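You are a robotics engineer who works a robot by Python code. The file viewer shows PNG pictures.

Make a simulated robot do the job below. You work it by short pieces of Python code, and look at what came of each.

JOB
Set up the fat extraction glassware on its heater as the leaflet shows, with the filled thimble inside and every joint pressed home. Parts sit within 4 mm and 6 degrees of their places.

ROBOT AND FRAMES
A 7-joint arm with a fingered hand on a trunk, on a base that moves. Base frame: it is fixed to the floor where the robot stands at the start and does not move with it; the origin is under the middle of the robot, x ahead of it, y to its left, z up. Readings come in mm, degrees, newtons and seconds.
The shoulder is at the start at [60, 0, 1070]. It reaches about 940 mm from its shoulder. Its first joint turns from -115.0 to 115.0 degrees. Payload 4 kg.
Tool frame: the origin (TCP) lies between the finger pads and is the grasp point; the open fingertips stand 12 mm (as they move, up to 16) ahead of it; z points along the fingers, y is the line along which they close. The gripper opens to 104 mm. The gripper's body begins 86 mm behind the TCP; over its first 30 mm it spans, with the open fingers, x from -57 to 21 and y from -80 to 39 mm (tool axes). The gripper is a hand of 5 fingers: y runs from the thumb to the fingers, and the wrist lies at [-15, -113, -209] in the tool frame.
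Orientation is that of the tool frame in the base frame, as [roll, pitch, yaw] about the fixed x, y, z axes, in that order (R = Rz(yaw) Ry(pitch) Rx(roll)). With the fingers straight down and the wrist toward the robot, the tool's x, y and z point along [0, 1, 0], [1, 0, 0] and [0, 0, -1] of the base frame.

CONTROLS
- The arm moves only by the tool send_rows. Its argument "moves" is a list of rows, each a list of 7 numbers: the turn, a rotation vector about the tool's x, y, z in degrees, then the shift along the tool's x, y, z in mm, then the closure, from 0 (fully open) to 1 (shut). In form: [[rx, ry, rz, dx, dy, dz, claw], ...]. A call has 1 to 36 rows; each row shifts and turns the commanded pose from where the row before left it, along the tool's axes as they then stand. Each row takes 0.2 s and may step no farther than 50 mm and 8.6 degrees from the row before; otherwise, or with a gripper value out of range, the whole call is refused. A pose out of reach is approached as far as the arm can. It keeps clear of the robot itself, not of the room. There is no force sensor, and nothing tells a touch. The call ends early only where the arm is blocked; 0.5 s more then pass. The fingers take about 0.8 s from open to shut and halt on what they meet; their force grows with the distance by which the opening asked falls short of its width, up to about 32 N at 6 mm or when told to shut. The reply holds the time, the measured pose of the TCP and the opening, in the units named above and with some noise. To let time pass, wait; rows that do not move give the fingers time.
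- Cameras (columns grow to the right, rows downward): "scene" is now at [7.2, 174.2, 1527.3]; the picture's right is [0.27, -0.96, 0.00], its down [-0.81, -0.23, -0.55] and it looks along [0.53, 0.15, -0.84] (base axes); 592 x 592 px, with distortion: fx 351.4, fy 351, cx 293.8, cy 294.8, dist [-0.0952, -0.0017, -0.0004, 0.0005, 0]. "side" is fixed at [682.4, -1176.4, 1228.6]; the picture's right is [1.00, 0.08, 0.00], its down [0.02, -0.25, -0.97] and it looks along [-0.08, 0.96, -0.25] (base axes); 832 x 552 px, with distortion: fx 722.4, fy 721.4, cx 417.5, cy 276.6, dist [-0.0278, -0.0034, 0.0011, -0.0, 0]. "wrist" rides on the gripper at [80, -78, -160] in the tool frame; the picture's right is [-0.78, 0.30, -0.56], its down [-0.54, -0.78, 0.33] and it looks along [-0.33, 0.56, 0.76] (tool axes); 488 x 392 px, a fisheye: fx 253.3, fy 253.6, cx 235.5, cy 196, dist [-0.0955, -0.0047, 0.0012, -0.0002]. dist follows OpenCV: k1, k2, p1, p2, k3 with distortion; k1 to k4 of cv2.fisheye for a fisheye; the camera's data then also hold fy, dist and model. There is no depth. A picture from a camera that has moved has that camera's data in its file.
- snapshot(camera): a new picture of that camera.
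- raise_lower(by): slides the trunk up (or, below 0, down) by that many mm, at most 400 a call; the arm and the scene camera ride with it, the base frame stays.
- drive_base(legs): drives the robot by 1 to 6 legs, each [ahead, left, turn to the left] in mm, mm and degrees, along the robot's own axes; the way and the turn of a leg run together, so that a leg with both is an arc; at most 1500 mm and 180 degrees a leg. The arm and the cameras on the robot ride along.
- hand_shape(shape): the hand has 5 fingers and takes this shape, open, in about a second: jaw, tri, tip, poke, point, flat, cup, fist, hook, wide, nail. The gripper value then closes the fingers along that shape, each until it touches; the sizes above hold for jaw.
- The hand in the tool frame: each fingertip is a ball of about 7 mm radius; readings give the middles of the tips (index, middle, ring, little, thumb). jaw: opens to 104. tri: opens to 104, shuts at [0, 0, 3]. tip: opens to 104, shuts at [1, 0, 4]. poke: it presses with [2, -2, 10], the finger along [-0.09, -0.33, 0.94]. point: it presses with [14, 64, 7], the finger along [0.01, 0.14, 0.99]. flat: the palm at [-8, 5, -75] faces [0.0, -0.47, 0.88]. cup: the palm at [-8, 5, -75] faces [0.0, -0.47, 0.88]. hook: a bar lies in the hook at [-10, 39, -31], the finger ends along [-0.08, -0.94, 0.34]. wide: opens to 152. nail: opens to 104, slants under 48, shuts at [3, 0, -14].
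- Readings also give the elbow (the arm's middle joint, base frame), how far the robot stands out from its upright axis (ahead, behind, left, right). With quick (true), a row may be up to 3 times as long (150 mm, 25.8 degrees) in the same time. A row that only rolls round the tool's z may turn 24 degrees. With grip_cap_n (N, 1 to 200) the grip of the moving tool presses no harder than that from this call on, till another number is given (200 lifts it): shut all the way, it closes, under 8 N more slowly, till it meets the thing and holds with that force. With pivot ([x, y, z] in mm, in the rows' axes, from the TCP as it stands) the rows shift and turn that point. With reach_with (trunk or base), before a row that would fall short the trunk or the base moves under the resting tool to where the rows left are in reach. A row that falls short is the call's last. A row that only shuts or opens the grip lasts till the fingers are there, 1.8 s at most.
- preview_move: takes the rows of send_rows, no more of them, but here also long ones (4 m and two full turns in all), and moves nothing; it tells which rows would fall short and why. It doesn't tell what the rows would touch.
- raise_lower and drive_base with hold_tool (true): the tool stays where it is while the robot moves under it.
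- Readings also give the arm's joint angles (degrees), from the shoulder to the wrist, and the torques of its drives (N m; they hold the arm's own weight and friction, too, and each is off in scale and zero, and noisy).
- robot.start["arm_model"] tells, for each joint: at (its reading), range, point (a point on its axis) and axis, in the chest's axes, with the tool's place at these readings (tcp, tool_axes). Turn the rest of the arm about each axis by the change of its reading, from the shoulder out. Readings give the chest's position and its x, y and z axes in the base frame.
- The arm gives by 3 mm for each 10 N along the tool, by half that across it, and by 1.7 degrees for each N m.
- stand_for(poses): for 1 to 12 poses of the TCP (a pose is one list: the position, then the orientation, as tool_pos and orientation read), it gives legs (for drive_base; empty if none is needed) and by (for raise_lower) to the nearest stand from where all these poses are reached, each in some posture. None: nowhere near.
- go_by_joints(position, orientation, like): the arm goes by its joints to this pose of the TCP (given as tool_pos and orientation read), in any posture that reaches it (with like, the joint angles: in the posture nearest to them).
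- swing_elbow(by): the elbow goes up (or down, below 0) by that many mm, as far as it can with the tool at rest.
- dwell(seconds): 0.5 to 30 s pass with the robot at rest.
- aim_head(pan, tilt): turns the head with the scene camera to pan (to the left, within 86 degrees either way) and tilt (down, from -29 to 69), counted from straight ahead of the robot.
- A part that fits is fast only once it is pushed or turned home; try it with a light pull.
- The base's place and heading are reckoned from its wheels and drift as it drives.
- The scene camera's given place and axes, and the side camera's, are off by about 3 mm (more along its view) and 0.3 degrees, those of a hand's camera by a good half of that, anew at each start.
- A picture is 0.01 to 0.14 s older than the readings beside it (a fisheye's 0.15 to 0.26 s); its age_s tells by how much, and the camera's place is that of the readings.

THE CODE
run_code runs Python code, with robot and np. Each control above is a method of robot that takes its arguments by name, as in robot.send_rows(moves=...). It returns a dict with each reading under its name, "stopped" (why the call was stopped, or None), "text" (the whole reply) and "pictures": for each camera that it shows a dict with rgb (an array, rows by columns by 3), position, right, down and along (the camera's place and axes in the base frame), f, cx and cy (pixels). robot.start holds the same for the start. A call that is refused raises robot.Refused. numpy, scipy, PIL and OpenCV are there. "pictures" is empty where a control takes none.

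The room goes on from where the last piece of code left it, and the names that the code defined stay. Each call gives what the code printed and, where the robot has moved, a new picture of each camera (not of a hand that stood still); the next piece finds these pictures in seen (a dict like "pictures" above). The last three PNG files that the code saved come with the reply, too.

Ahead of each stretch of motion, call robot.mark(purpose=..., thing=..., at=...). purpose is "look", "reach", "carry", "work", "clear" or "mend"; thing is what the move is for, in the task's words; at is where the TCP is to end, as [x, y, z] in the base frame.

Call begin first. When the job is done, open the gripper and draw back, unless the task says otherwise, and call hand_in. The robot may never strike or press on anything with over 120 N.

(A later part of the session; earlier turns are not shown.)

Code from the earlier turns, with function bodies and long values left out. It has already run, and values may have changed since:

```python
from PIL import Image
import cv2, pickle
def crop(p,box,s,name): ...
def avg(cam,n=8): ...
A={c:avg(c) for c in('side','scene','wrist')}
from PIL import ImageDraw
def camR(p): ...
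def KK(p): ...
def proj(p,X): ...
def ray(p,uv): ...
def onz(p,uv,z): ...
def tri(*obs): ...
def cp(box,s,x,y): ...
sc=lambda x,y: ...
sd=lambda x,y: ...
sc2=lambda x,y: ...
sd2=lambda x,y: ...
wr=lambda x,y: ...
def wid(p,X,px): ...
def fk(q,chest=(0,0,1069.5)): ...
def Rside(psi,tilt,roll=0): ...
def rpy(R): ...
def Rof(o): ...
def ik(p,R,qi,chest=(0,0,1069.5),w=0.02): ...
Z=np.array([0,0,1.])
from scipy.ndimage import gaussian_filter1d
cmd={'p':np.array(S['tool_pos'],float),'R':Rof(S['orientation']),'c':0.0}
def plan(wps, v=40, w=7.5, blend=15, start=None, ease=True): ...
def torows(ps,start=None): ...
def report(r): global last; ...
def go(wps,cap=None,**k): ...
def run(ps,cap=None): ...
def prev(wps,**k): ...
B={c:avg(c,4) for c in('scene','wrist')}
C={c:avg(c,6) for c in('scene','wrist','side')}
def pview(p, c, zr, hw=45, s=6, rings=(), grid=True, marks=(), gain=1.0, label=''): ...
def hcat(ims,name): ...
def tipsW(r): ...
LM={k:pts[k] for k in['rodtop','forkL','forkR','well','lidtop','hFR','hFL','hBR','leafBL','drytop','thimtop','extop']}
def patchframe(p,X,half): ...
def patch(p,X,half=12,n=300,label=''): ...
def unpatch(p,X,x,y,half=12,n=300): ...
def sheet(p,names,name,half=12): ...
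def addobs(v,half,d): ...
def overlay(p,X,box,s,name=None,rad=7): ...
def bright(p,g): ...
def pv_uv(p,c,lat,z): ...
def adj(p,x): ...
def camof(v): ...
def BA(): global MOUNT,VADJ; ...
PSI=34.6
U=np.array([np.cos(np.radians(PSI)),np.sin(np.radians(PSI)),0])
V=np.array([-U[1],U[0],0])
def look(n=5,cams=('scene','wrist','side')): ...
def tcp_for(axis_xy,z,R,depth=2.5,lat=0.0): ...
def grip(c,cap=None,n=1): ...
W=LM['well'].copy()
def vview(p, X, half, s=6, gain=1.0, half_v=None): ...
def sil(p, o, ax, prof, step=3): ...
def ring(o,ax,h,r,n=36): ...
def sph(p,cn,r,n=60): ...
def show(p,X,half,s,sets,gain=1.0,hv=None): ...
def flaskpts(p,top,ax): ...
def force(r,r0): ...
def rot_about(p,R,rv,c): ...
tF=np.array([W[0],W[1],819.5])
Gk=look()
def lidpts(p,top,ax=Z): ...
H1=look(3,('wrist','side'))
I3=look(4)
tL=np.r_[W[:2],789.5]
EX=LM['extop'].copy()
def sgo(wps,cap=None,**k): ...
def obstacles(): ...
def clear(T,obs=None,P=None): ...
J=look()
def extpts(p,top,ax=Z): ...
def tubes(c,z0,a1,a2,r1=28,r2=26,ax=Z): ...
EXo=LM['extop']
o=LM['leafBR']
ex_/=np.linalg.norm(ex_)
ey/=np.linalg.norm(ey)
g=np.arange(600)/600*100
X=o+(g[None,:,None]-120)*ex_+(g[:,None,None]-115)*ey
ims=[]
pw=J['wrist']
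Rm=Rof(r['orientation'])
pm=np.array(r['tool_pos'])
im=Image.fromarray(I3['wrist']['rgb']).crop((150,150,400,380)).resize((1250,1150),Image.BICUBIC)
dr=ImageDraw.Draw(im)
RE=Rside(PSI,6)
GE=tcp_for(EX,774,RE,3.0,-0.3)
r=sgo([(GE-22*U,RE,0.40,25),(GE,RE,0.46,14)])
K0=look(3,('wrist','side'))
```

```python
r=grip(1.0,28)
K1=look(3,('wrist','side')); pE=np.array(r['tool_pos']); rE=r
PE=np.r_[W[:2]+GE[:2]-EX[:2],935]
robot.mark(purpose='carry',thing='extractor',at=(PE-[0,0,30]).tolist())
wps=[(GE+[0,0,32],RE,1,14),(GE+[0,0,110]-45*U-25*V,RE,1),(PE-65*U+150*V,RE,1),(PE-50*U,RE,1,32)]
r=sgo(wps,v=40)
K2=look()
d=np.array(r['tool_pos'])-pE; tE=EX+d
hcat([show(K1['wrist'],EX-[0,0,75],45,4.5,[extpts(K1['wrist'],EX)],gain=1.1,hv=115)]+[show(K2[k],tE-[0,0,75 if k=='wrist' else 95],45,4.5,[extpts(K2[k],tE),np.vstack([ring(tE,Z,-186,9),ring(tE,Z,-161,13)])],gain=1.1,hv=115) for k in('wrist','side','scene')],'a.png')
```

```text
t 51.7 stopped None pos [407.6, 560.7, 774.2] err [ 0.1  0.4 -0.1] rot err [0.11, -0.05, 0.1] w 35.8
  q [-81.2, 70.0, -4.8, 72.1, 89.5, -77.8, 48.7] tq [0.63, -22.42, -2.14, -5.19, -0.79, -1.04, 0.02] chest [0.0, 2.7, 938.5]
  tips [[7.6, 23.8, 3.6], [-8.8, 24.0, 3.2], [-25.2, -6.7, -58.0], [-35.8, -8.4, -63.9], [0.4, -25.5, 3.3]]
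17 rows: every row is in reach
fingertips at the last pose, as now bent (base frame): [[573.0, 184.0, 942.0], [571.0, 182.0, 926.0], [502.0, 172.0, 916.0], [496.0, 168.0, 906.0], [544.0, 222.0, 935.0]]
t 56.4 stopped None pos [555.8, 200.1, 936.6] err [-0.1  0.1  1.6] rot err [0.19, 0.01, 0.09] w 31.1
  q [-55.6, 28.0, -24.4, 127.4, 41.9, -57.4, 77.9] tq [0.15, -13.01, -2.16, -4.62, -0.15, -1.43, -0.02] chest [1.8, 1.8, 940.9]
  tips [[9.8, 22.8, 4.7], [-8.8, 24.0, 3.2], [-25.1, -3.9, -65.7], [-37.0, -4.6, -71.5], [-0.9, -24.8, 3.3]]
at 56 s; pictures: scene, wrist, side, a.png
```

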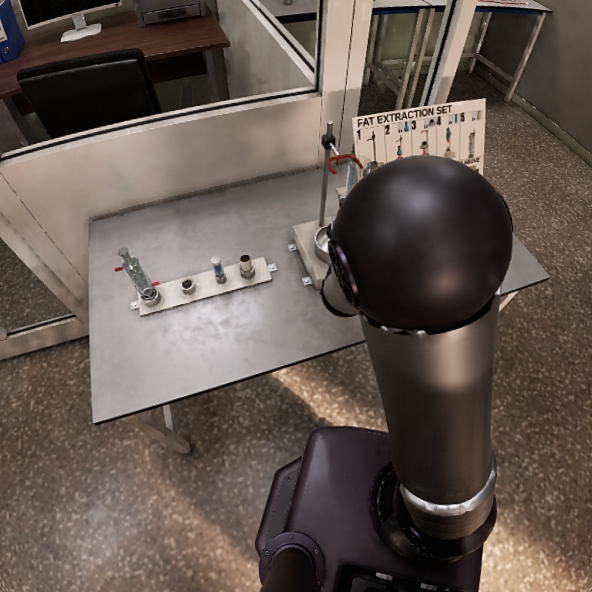

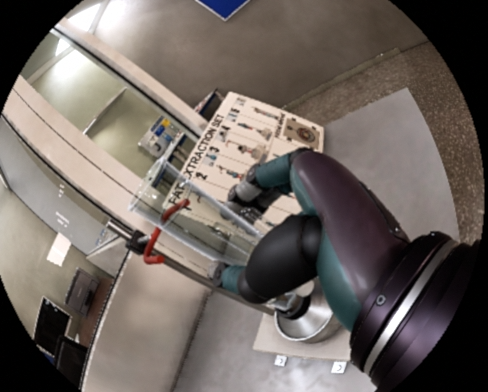

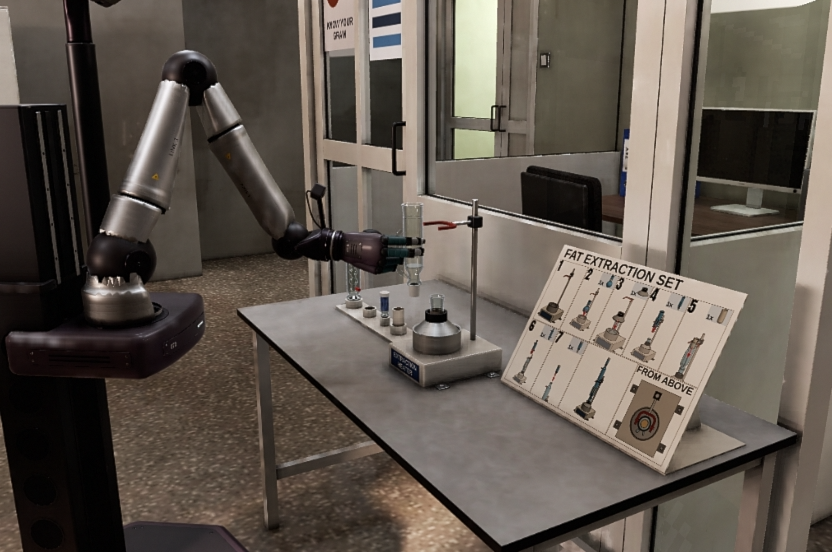

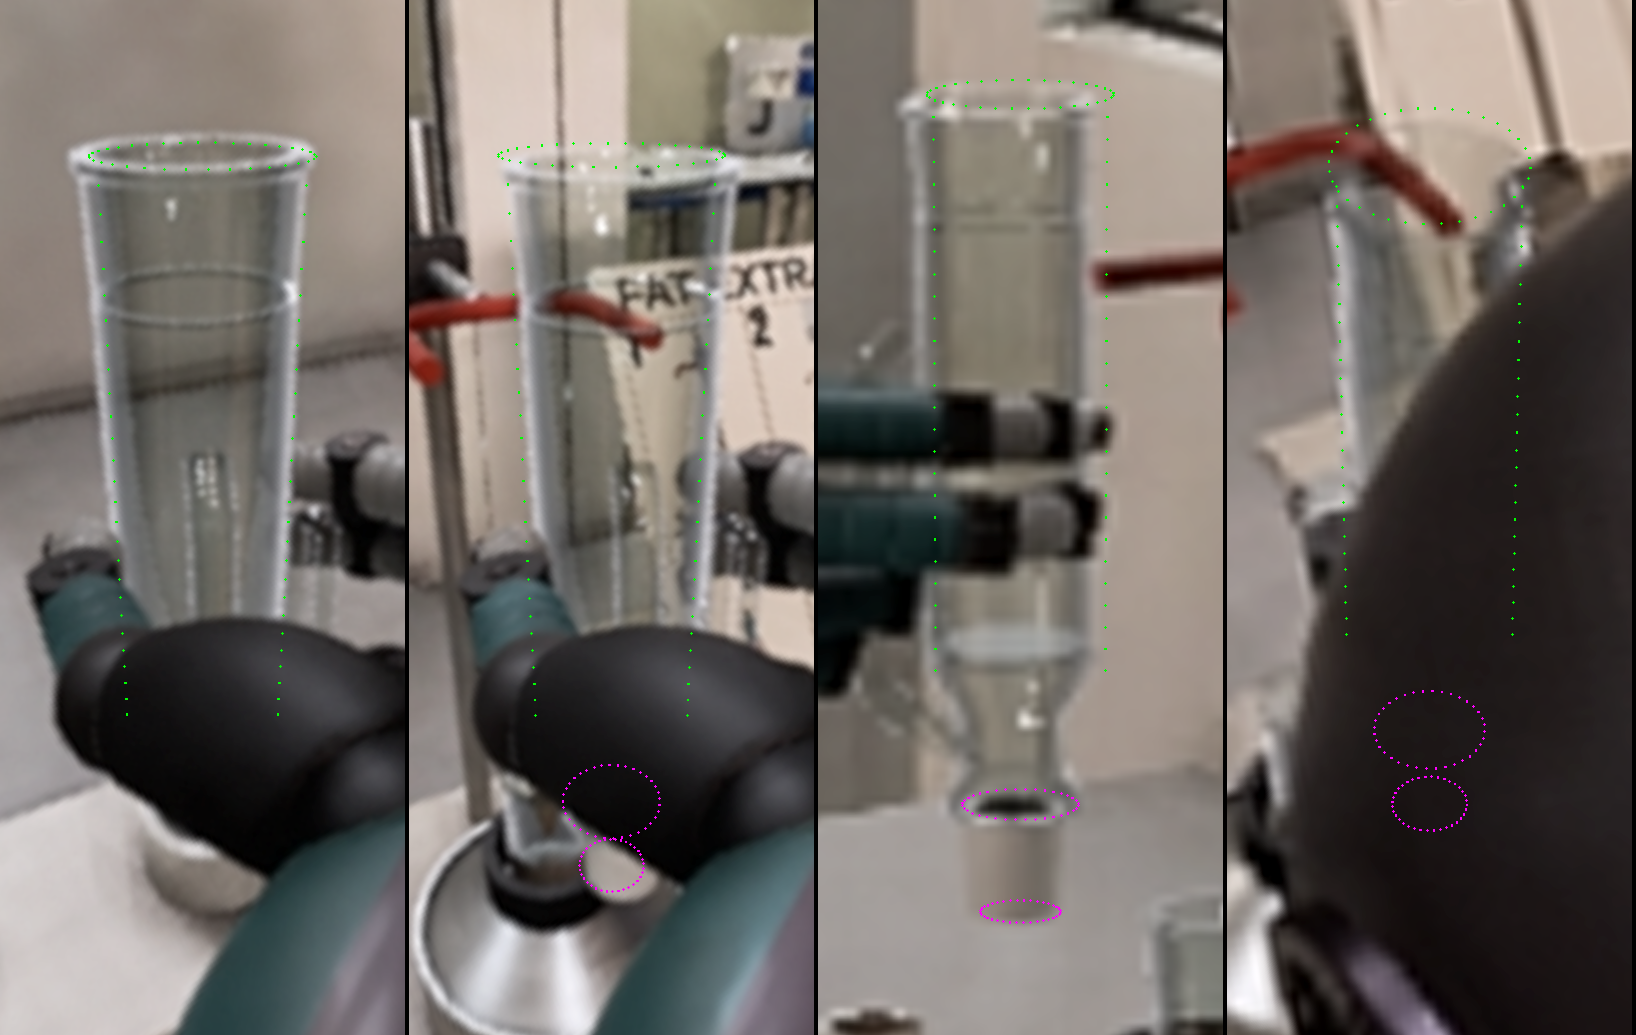

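```python
from scipy.ndimage import map_coordinates
def edges(p,o,ax,h0,h1,r,win=3.0,mode='ridge',sg=None):
    # lateral offsets of left/right edges for the band h0..h1 along the axis; returns (centre offset, half width, lateral dir, point)
    ax=np.array(ax,float)/np.linalg.norm(ax); cc=o+ax*(h0+h1)/2; v=cc-p['position']; rt=np.cross(v,ax); rt/=np.linalg.norm(rt)
    dperp=np.linalg.norm(v-ax*(v@ax)); re=r/np.sqrt(1-(r/dperp)**2)
    xs=np.arange(-re-12,re+12,0.05); hs=np.linspace(h0,h1,25)
    X=o+hs[:,None,None]*ax+xs[None,:,None]*rt; uv=proj(p,X); g=p['rgb'].astype(float).mean(2)
    pr=map_coordinates(g,[uv[...,1],uv[...,0]],order=3).mean(0); mmpx=np.linalg.norm(v)/p['f']; s=(sg or 0.7)*mmpx/0.05
    f=-gaussian_filter1d(pr,s,order=2) if mode=='ridge' else np.abs(gaussian_filter1d(pr,s,order=1))
    e=[]
    for c_ in(-re,re):
        m=np.abs(xs-c_)<win; e.append(xs[m][np.argmax(f[m])])
    return (e[0]+e[1])/2,(e[1]-e[0])/2*r/re,rt,cc
def fitaxis(bands,o,ax,its=3,verbose=True,fixtilt=False):
    o=np.array(o,float).copy(); ax=np.array(ax,float)/ax[2]
    for it in range(its):
        Am=[];b=[];info=[]
        for (p,h0,h1,r,mode,w) in bands:
            c_,hw,rt,cc=edges(p,o,ax,h0,h1,r,3.0 if it==0 else 2.2,mode); h=(h0+h1)/2
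            Am.append(w*np.r_[rt[:2],rt[:2]*h]); b.append(w*c_); info.append((p['model'][0]+str(int(p['f'])),h,round(c_,2),round(hw,1)))
        Am=np.array(Am); k=1e3 if fixtilt else 1.0
        x=np.linalg.lstsq(np.vstack([Am,[[0,0,k,0],[0,0,0,k]]]),np.r_[b,0,0],rcond=None)[0]; o[:2]+=x[:2]; ax[:2]+=x[2:]
    if verbose: print([(a,float(h),float(c_),float(w)) for a,h,c_,w in info])
    return o,ax
def extbands(Kk): return [(Kk['wrist'],a,b,19,'ridge',1) for a,b in((-20,-8),(-45,-32),(-60,-48),(-75,-62))]+[(Kk['side'],a,b,19,'ridge',.7) for a,b in((-22,-8),(-45,-32),(-62,-48),(-122,-108))]+[(Kk['side'],-182,-170,10,'step',.7)]
o,ax=fitaxis(extbands(K2),tE+[-4.4,-2,-1],[-0.016,0,1]); print('top',o,'tilt deg',np.round(np.degrees(ax[:2]),2).tolist(),'tip',o-186*ax)
for Kk in(J,K2):
  for k in('side','scene','wrist'):
    print(k,[np.round(edges(Kk[k],tF,Z,a,b,13.2)[:2],2).tolist() for a,b in((-14,-7),(-22,-14))])
def extfull(p,o,ax): return np.vstack([extpts(p,o,ax),ring(o,ax,-186,9.5),sil(p,o,ax,[(-186,9.5),(-165,10.7)])])
hcat([show(K2[k],o-[0,0,75 if k=='wrist' else 105],45,5,[extfull(K2[k],o,ax),np.vstack([ring(tF,Z,0,15),sil(K2[k],tF,Z,[(-30,13.2),(-5,13.2)]),ring(tL,Z,0,23),ring(W,Z,0,50,60)])],gain=1.1,hv=120) for k in('wrist','side')]+[show(K2['side'],np.r_[580,215,830],45,8,[extfull(K2['side'],o,ax),ring(tF,Z,0,15)],gain=1.1,hv=50)],'a.png')
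```

```text
[('f253', -14.0, 0.0, 19.4), ('f253', -38.5, 0.03, 19.1), ('f253', -54.0, -0.07, 18.8), ('f253', -68.5, 0.05, 18.7), ('r722', -15.0, 0.1, 19.0), ('r722', -38.5, -0.23, 18.6), ('r722', -55.0, -0.05, 18.9), ('r722', -115.0, 0.37, 18.8), ('r722', -176.0, -0.2, 9.9)]
top [ 554.5  199.1 1014.2] tilt deg [-0.66, 0.29] tip [556.6 198.2 828.2]
side [[-0.0, 14.35], [0.52, 13.52]]
scene [[-0.85, 15.1], [-0.05, 12.45]]
wrist [[-1.5, 14.69], [-1.4, 14.04]]
side [[-0.03, 14.37], [0.5, 13.55]]
scene [[0.7, 15.5], [-0.58, 12.67]]
wrist [[-0.4, 12.65], [1.4, 13.8]]
at 56 s; pictures: a.png
```

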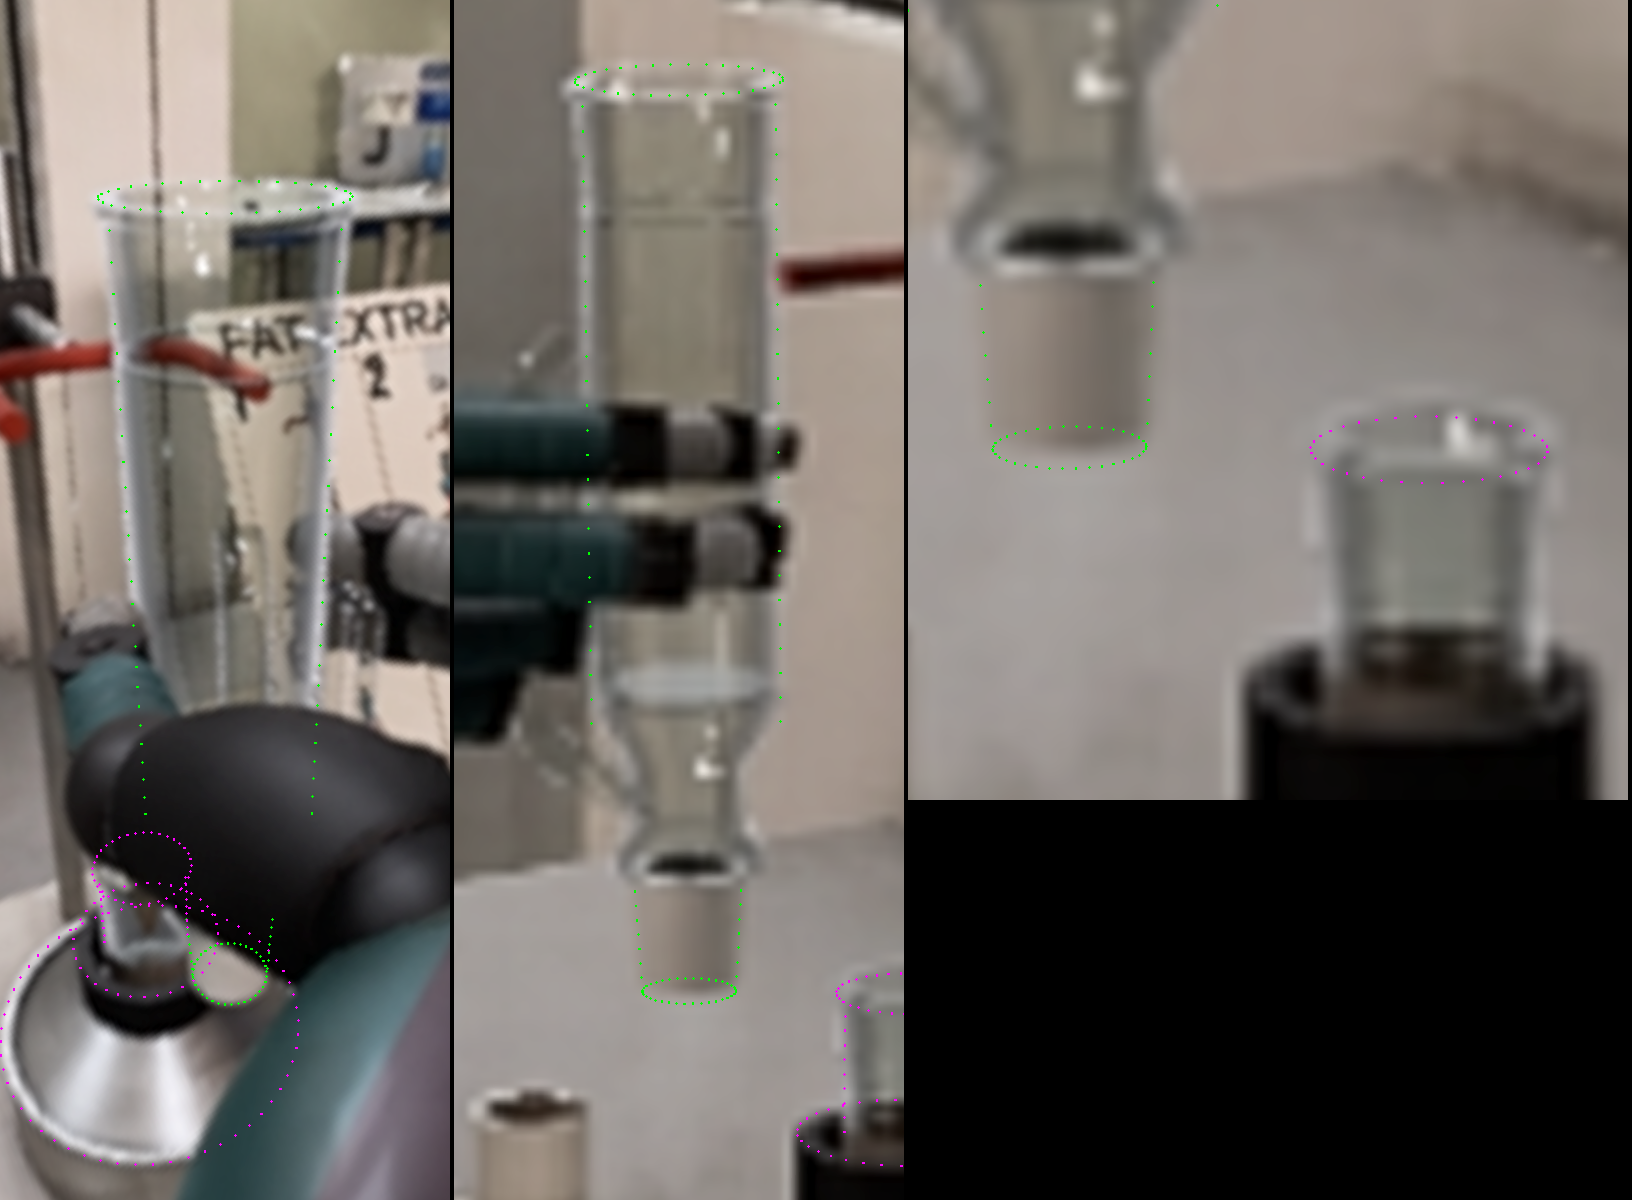

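```python
AXW=np.array([599.5,230.3])
def aim(tip,ax,target):
    rv=np.degrees(np.cross(ax/np.linalg.norm(ax),Z)); p_,R_=rot_about(cmd['p'],cmd['R'],rv,tip); return p_+(np.array(target)-tip),R_
tip=o-185.5*ax
p1,R1=aim(tip,ax,np.r_[AXW,825.5])
r0=sgo([(p1+[0,0,1.5]-15*U,R1,1,18),(p1,R1,1,10)])
K3=look()
o,ax=fitaxis(extbands(K3),np.r_[AXW,825.5+185.5],[0,0,1]); print('top',o,'tilt deg',np.round(np.degrees(ax[:2]),2).tolist(),'tip',o-186*ax)
hcat([show(K3['wrist'],o-[0,0,75],45,5,[extfull(K3['wrist'],o,ax),np.vstack([ring(tF,Z,0,15),ring(tL,Z,0,23),ring(W,Z,0,50,60)])],gain=1.1,hv=120),show(K3['wrist'],np.r_[AXW,820],35,9,[extfull(K3['wrist'],o,ax),np.vstack([ring(tF,Z,0,15),ring(tL,Z,0,23)])],gain=1.1,hv=45),show(K3['side'],np.r_[AXW,825],35,9,[extfull(K3['side'],o,ax),ring(tF,Z,0,15)],gain=1.1,hv=50)],'a.png')
```

```text
6 rows: every row is in reach
fingertips at the last pose, as now bent (base frame): [[617.0, 216.0, 940.0], [615.0, 213.0, 922.0], [542.0, 197.0, 914.0], [536.0, 194.0, 903.0], [588.0, 254.0, 931.0]]
t 57.8 stopped None pos [600.0, 232.3, 931.1] err [ 0.   0.7 -0.7] rot err [-0.01, 0.1, -0.03] w 31.1
  q [-55.0, 33.6, -24.6, 117.1, 44.9, -52.1, 75.3] tq [0.95, -14.71, -2.51, -5.71, -0.36, -1.42, 0.05] chest [2.1, 2.0, 941.0]
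  tips [[9.8, 22.8, 4.7], [-8.8, 24.0, 3.2], [-25.1, -3.9, -65.7], [-37.0, -4.6, -71.5], [-0.9, -24.8, 3.3]]
[('f253', -14.0, -0.0, 19.4), ('f253', -38.5, 0.02, 19.0), ('f253', -54.0, -0.1, 18.9), ('f253', -68.5, 0.05, 18.6), ('r722', -15.0, 0.3, 19.6), ('r722', -38.5, -0.15, 18.7), ('r722', -55.0, -0.23, 19.3), ('r722', -115.0, -0.03, 18.8), ('r722', -176.0, 0.17, 8.0)]
top [ 596.8  232.4 1011. ] tilt deg [-1.4, 1.18] tip [601.4 228.5 825. ]
at 58 s; pictures: scene, wrist, side, a.png
```

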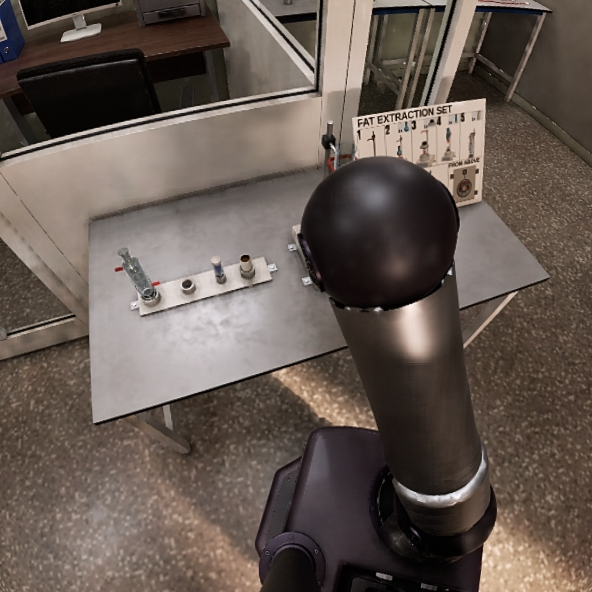

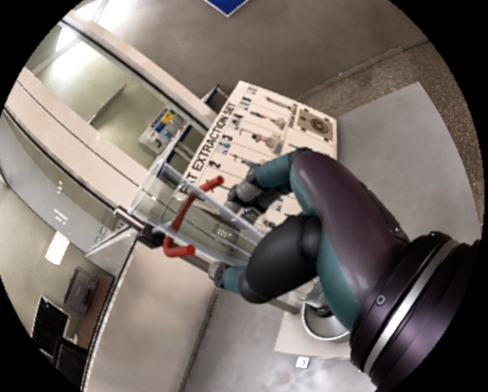

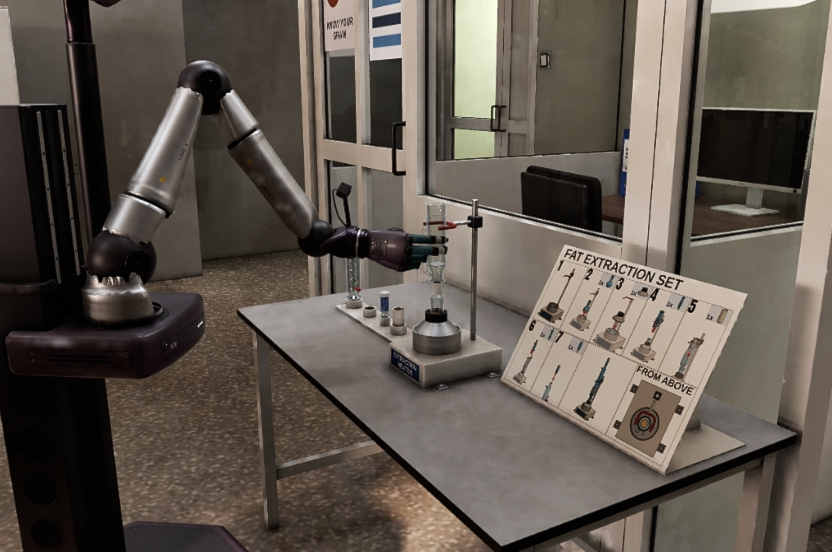

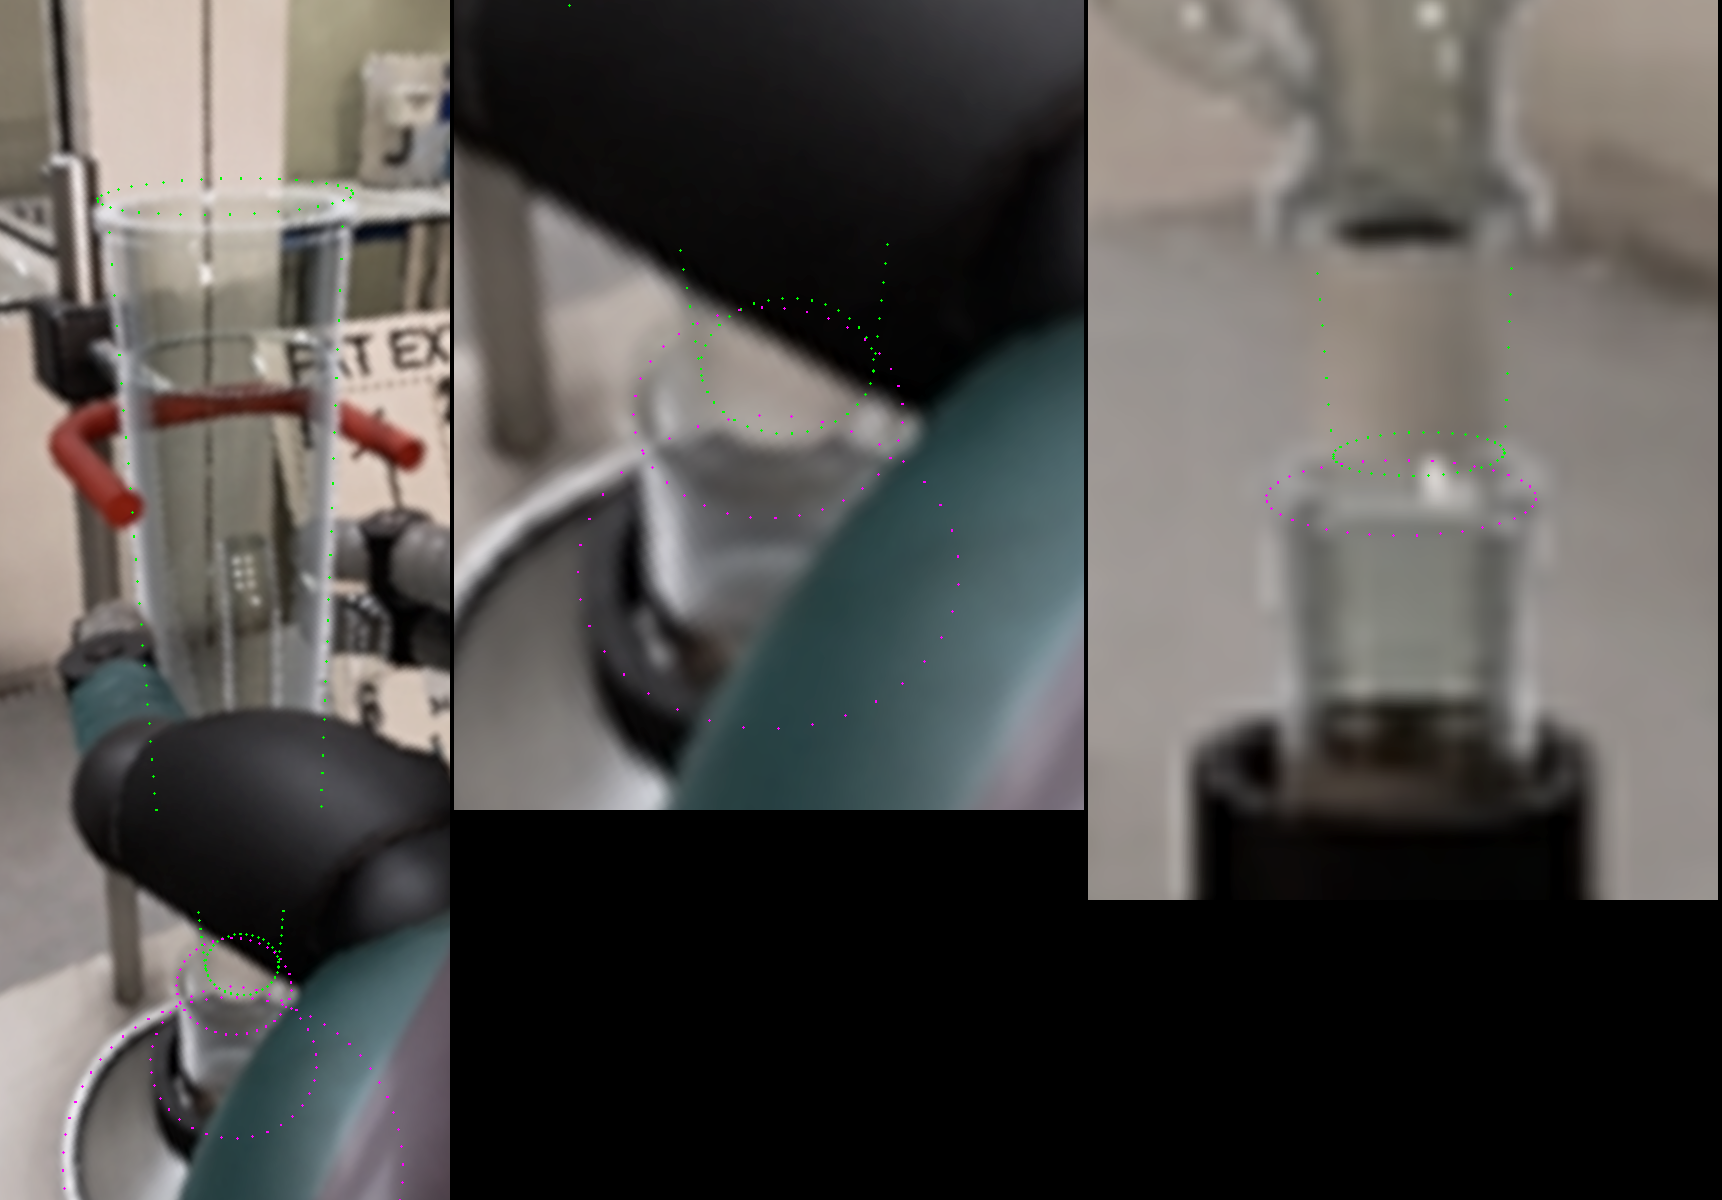

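```python
tip=np.array([600.2,229.3,825.5]); ax=np.array([np.radians(-1.05),np.radians(1.05),1])
p1,R1=aim(tip,ax,np.r_[AXW,825.5]); xy=p1[:2].copy(); z1=p1[2]; print(p1)
r=go([(p1-[0,0,2],R1,1,4),(p1-[0,0,23],R1,1,8)]); force(r,r0)
K4=look(4,('wrist','side'))
def extb2(Kk): return [(Kk['wrist'],a,b,19,'ridge',1) for a,b in((-20,-8),(-48,-36),(-62,-50),(-75,-62))]+[(Kk['side'],a,b,19,'ridge',.7) for a,b in((-12,-5),(-45,-32),(-62,-48),(-122,-108))]+[(Kk['side'],-150,-143,11,'ridge',.5)]
o,ax=fitaxis(extb2(K4),np.r_[AXW,988],[0,0,1]); print('top',o,'tilt deg',np.round(np.degrees(ax[:2]),2).tolist(),'tip',o-186*ax)
hcat([show(K4['wrist'],o-[0,0,75],45,5,[extfull(K4['wrist'],o,ax),np.vstack([ring(tF,Z,0,15),ring(tL,Z,0,23),ring(W,Z,0,50,60)])],gain=1.1,hv=120),show(K4['side'],o-[0,0,100],45,5,[extfull(K4['side'],o,ax),ring(tF,Z,0,15)],gain=1.1,hv=120),show(K4['side'],np.r_[AXW,815],35,9,[ring(tF,Z,0,15)],gain=1.1,hv=50)],'a.png')
```

```text
[601.2 230.6 931.8]
t 59.3 stopped None pos [601.5, 230.8, 907.8] err [ 0.3  0.2 -1. ] rot err [-0.31, -0.07, 0.11] w 31.1
  q [-53.6, 36.7, -23.3, 116.9, 43.9, -53.1, 78.6] tq [0.74, -15.17, -2.51, -5.35, -0.18, -1.57, 0.07] chest [2.1, 2.0, 941.0]
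  tips [[9.8, 22.8, 4.7], [-8.8, 24.0, 3.2], [-25.1, -3.9, -65.7], [-37.0, -4.6, -71.5], [0.2, -24.7, 3.7]]
  force by hand on world [-2.4 -0.7  0.9]
[('f253', -14.0, -0.03, 19.2), ('f253', -42.0, 0.05, 18.9), ('f253', -56.0, -0.05, 18.8), ('f253', -68.5, 0.02, 18.6), ('r722', -8.5, -0.0, 19.7), ('r722', -38.5, -0.0, 19.6), ('r722', -55.0, -0.15, 19.3), ('r722', -115.0, 0.4, 18.4), ('r722', -146.5, -0.48, 11.4)]
top [600.5 230.2 988. ] tilt deg [0.06, -0.12] tip [600.4 230.6 802. ]
at 59 s; pictures: scene, wrist, side, a.png
```

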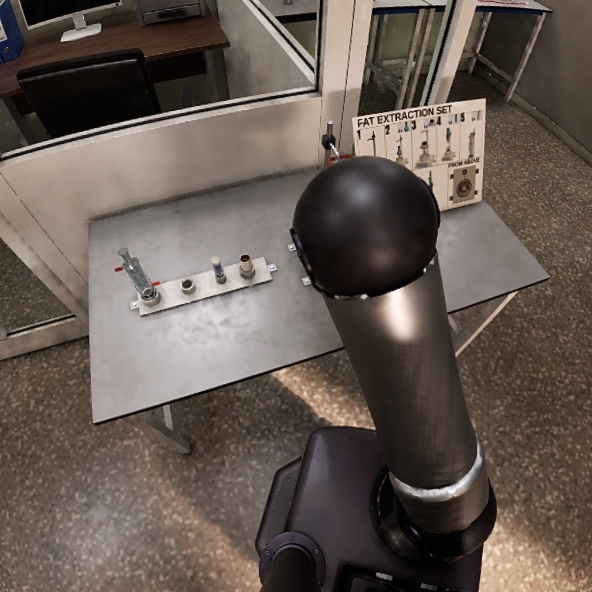

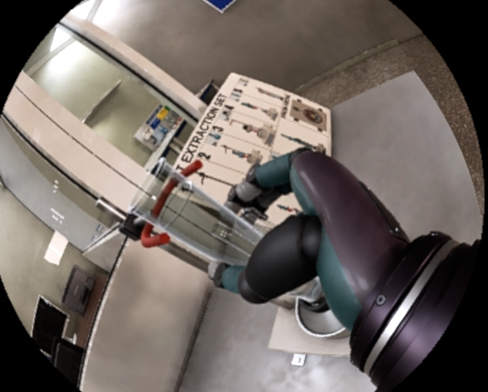

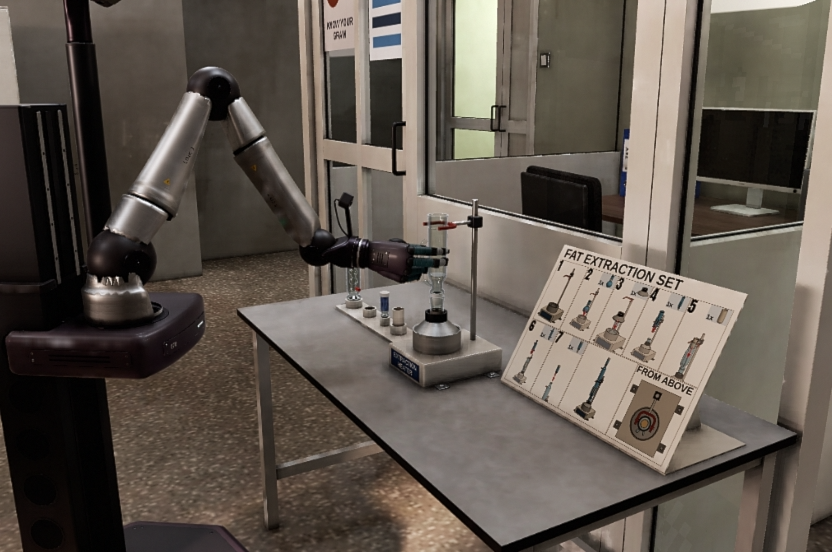

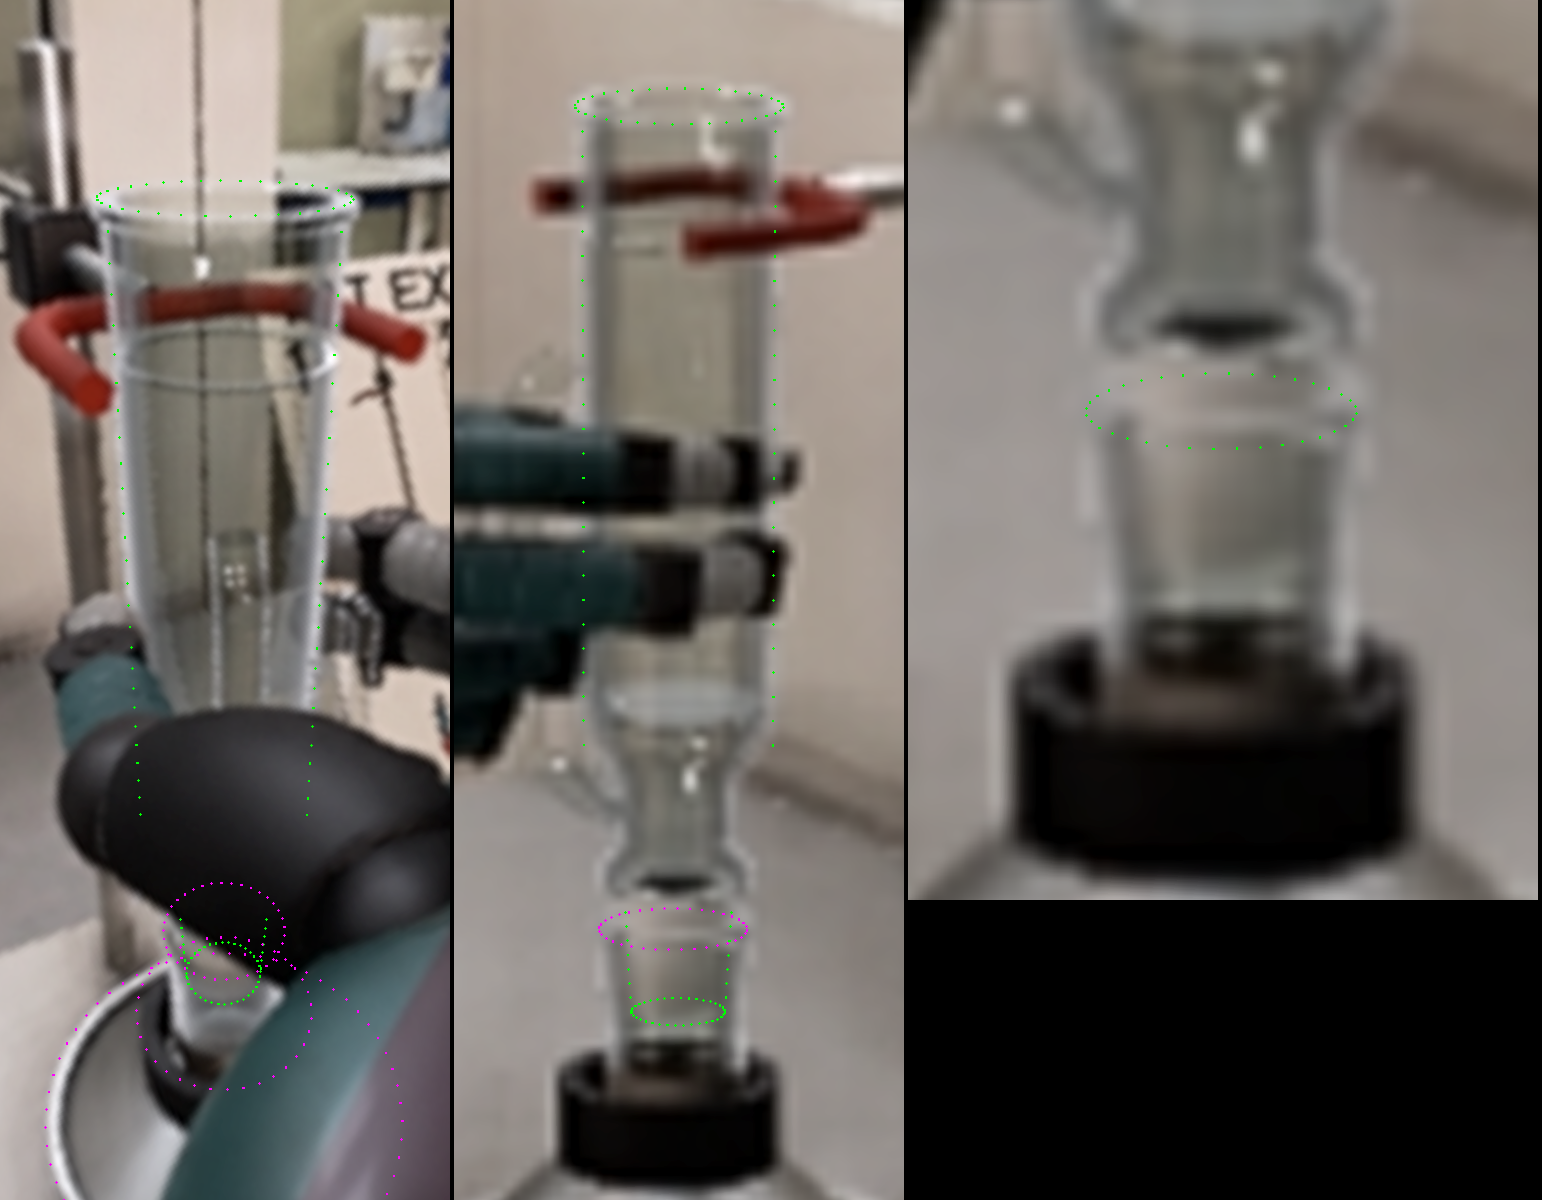

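```python
r1=r; xy=xy+[-0.7,-0.2]
robot.mark(purpose='work',thing='extractor',at=[xy[0],xy[1],901])
r=go([(np.r_[xy,896.5],R1,1,4)]); force(r,r1)
K5=look(3,('wrist','side'))
hcat([show(Kk['side'],np.r_[AXW,815],30,8,[ring(tF,Z,0,15)],gain=1.1,hv=45) for Kk in(K4,K5)],'a.png')
```

```text
t 60.7 stopped None pos [600.8, 231.3, 901.5] err [0.3 0.9 5. ] rot err [-0.22, -0.56, -0.19] w 31.2
  q [-53.3, 38.4, -22.8, 116.8, 43.6, -54.8, 80.0] tq [-0.39, -9.81, -0.12, -0.77, -0.2, 0.84, -0.18] chest [1.4, 1.7, 941.2]
  tips [[9.8, 22.8, 4.7], [-8.8, 24.0, 3.2], [-25.1, -3.9, -65.7], [-37.0, -4.6, -71.5], [0.9, -25.0, 3.0]]
  force by hand on world [ -4.1  -0.  -10.1]
at 61 s; pictures: scene, wrist, side, a.png
```

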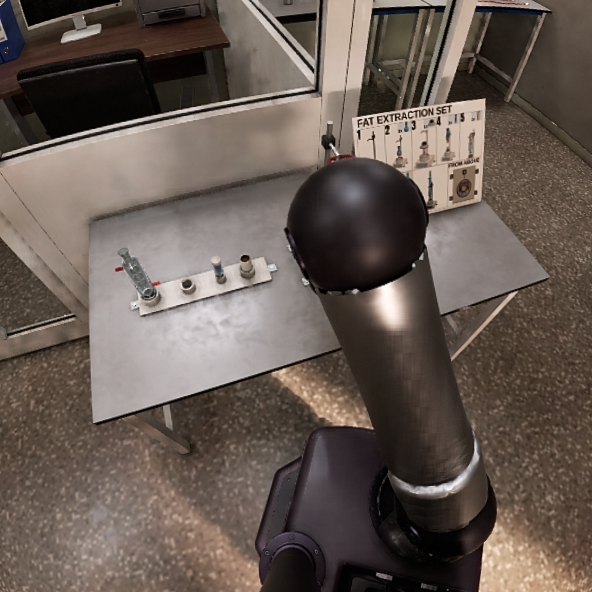

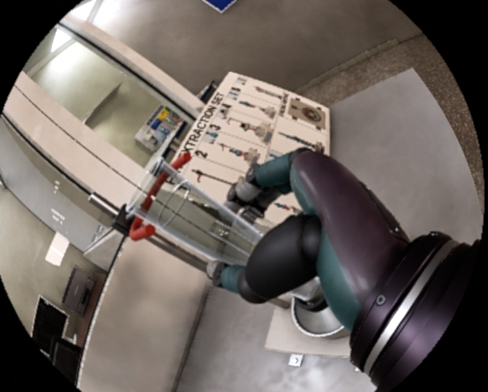

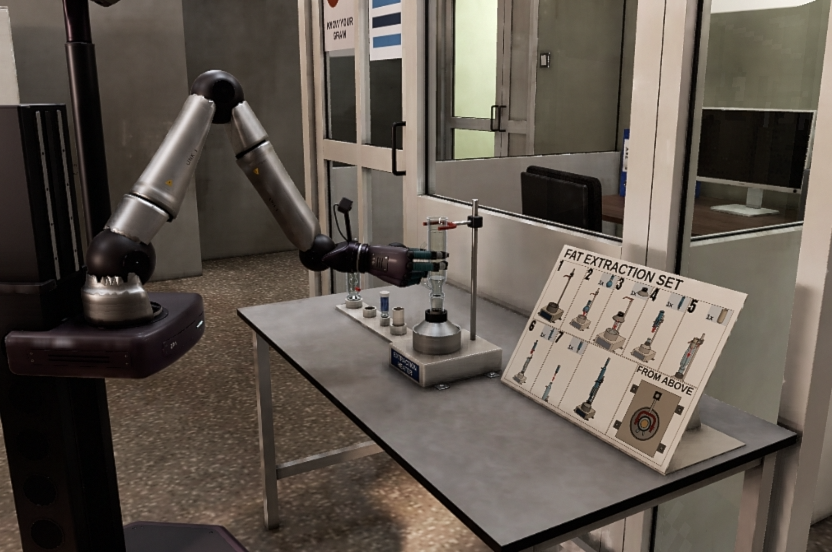

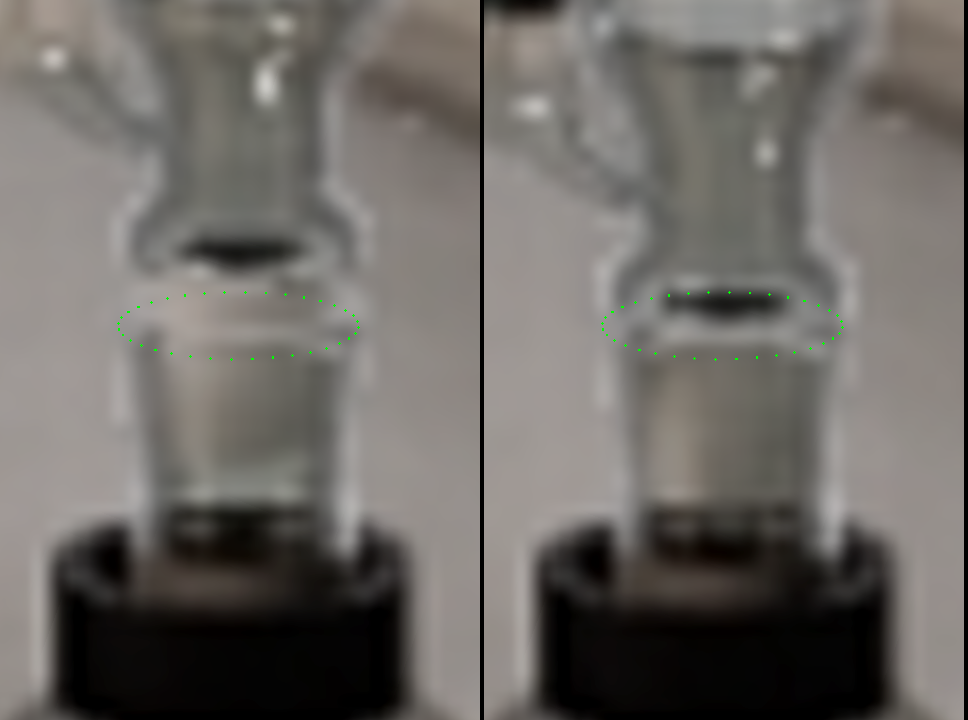

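```python
r=go([(np.r_[xy,891.5],R1,1,4)]); force(r,r1)
K6=look(3,('wrist','side'))
r=go([(np.r_[xy,905.5],R1,1,7)]); force(r,r1)
K7=look(3,('wrist','side'))
hcat([show(Kk['side'],np.r_[AXW,815],30,8,[ring(tF,Z,0,15)],gain=1.1,hv=45) for Kk in(K5,K6,K7)],'a.png')
def shift2(pa,pb,X,half=10,hv=10):
    # image shift (mm right, mm up) of the patch about X from picture a to picture b
    ia=np.array(vview(pa,X,half,4,half_v=hv)[0].convert('L')).astype('float32'); ib=np.array(vview(pb,X,half+6,4,half_v=hv+10)[0].convert('L')).astype('float32')
    m=cv2.matchTemplate(ib,ia,cv2.TM_CCOEFF_NORMED); y,x=np.unravel_index(m.argmax(),m.shape); return (x/4-6,-(y/4-10),round(float(m.max()),2))
for Kk in(K4,K6,K7): print(shift2(K5['side'],Kk['side'],np.r_[AXW,850],16,18))
```

```text
t 61.9 stopped None pos [599.8, 229.7, 901.3] err [-0.7 -0.7  9.8] rot err [-0.09, -1.05, -0.09] w 31.1
  q [-53.1, 38.9, -22.7, 116.6, 43.7, -55.2, 80.3] tq [-0.42, -6.51, 1.4, 1.93, -0.16, 2.61, -0.38] chest [-1.1, 1.0, 940.5]
  tips [[10.1, 23.4, 3.8], [-7.8, 24.1, 3.1], [-25.1, -3.9, -65.7], [-37.0, -4.6, -71.5], [1.9, -25.2, 3.2]]
  force by hand on world [ -4.9  -0.1 -17.1]
t 63.1 stopped None pos [601.1, 231.4, 904.9] err [ 0.6  1.  -0.6] rot err [-0.16, 0.3, -0.11] w 31.2
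  q [-53.2, 37.1, -22.7, 117.0, 44.1, -53.5, 78.8] tq [0.41, -17.28, -2.82, -5.34, -0.44, -2.05, 0.04] chest [1.5, 2.7, 940.4]
  tips [[9.7, 23.0, 3.7], [-8.7, 23.6, 3.4], [-25.1, -3.9, -65.7], [-37.0, -4.6, -71.5], [-1.6, -25.2, 1.6]]
  force by hand on world [-3.5 -0.5  3.3]
(np.float64(-0.25), np.float64(6.5), 0.81)
(np.float64(0.0), np.float64(-0.0), 0.97)
(np.float64(-0.25), np.float64(0.25), 0.94)
at 63 s; pictures: scene, wrist, side, a.png
```

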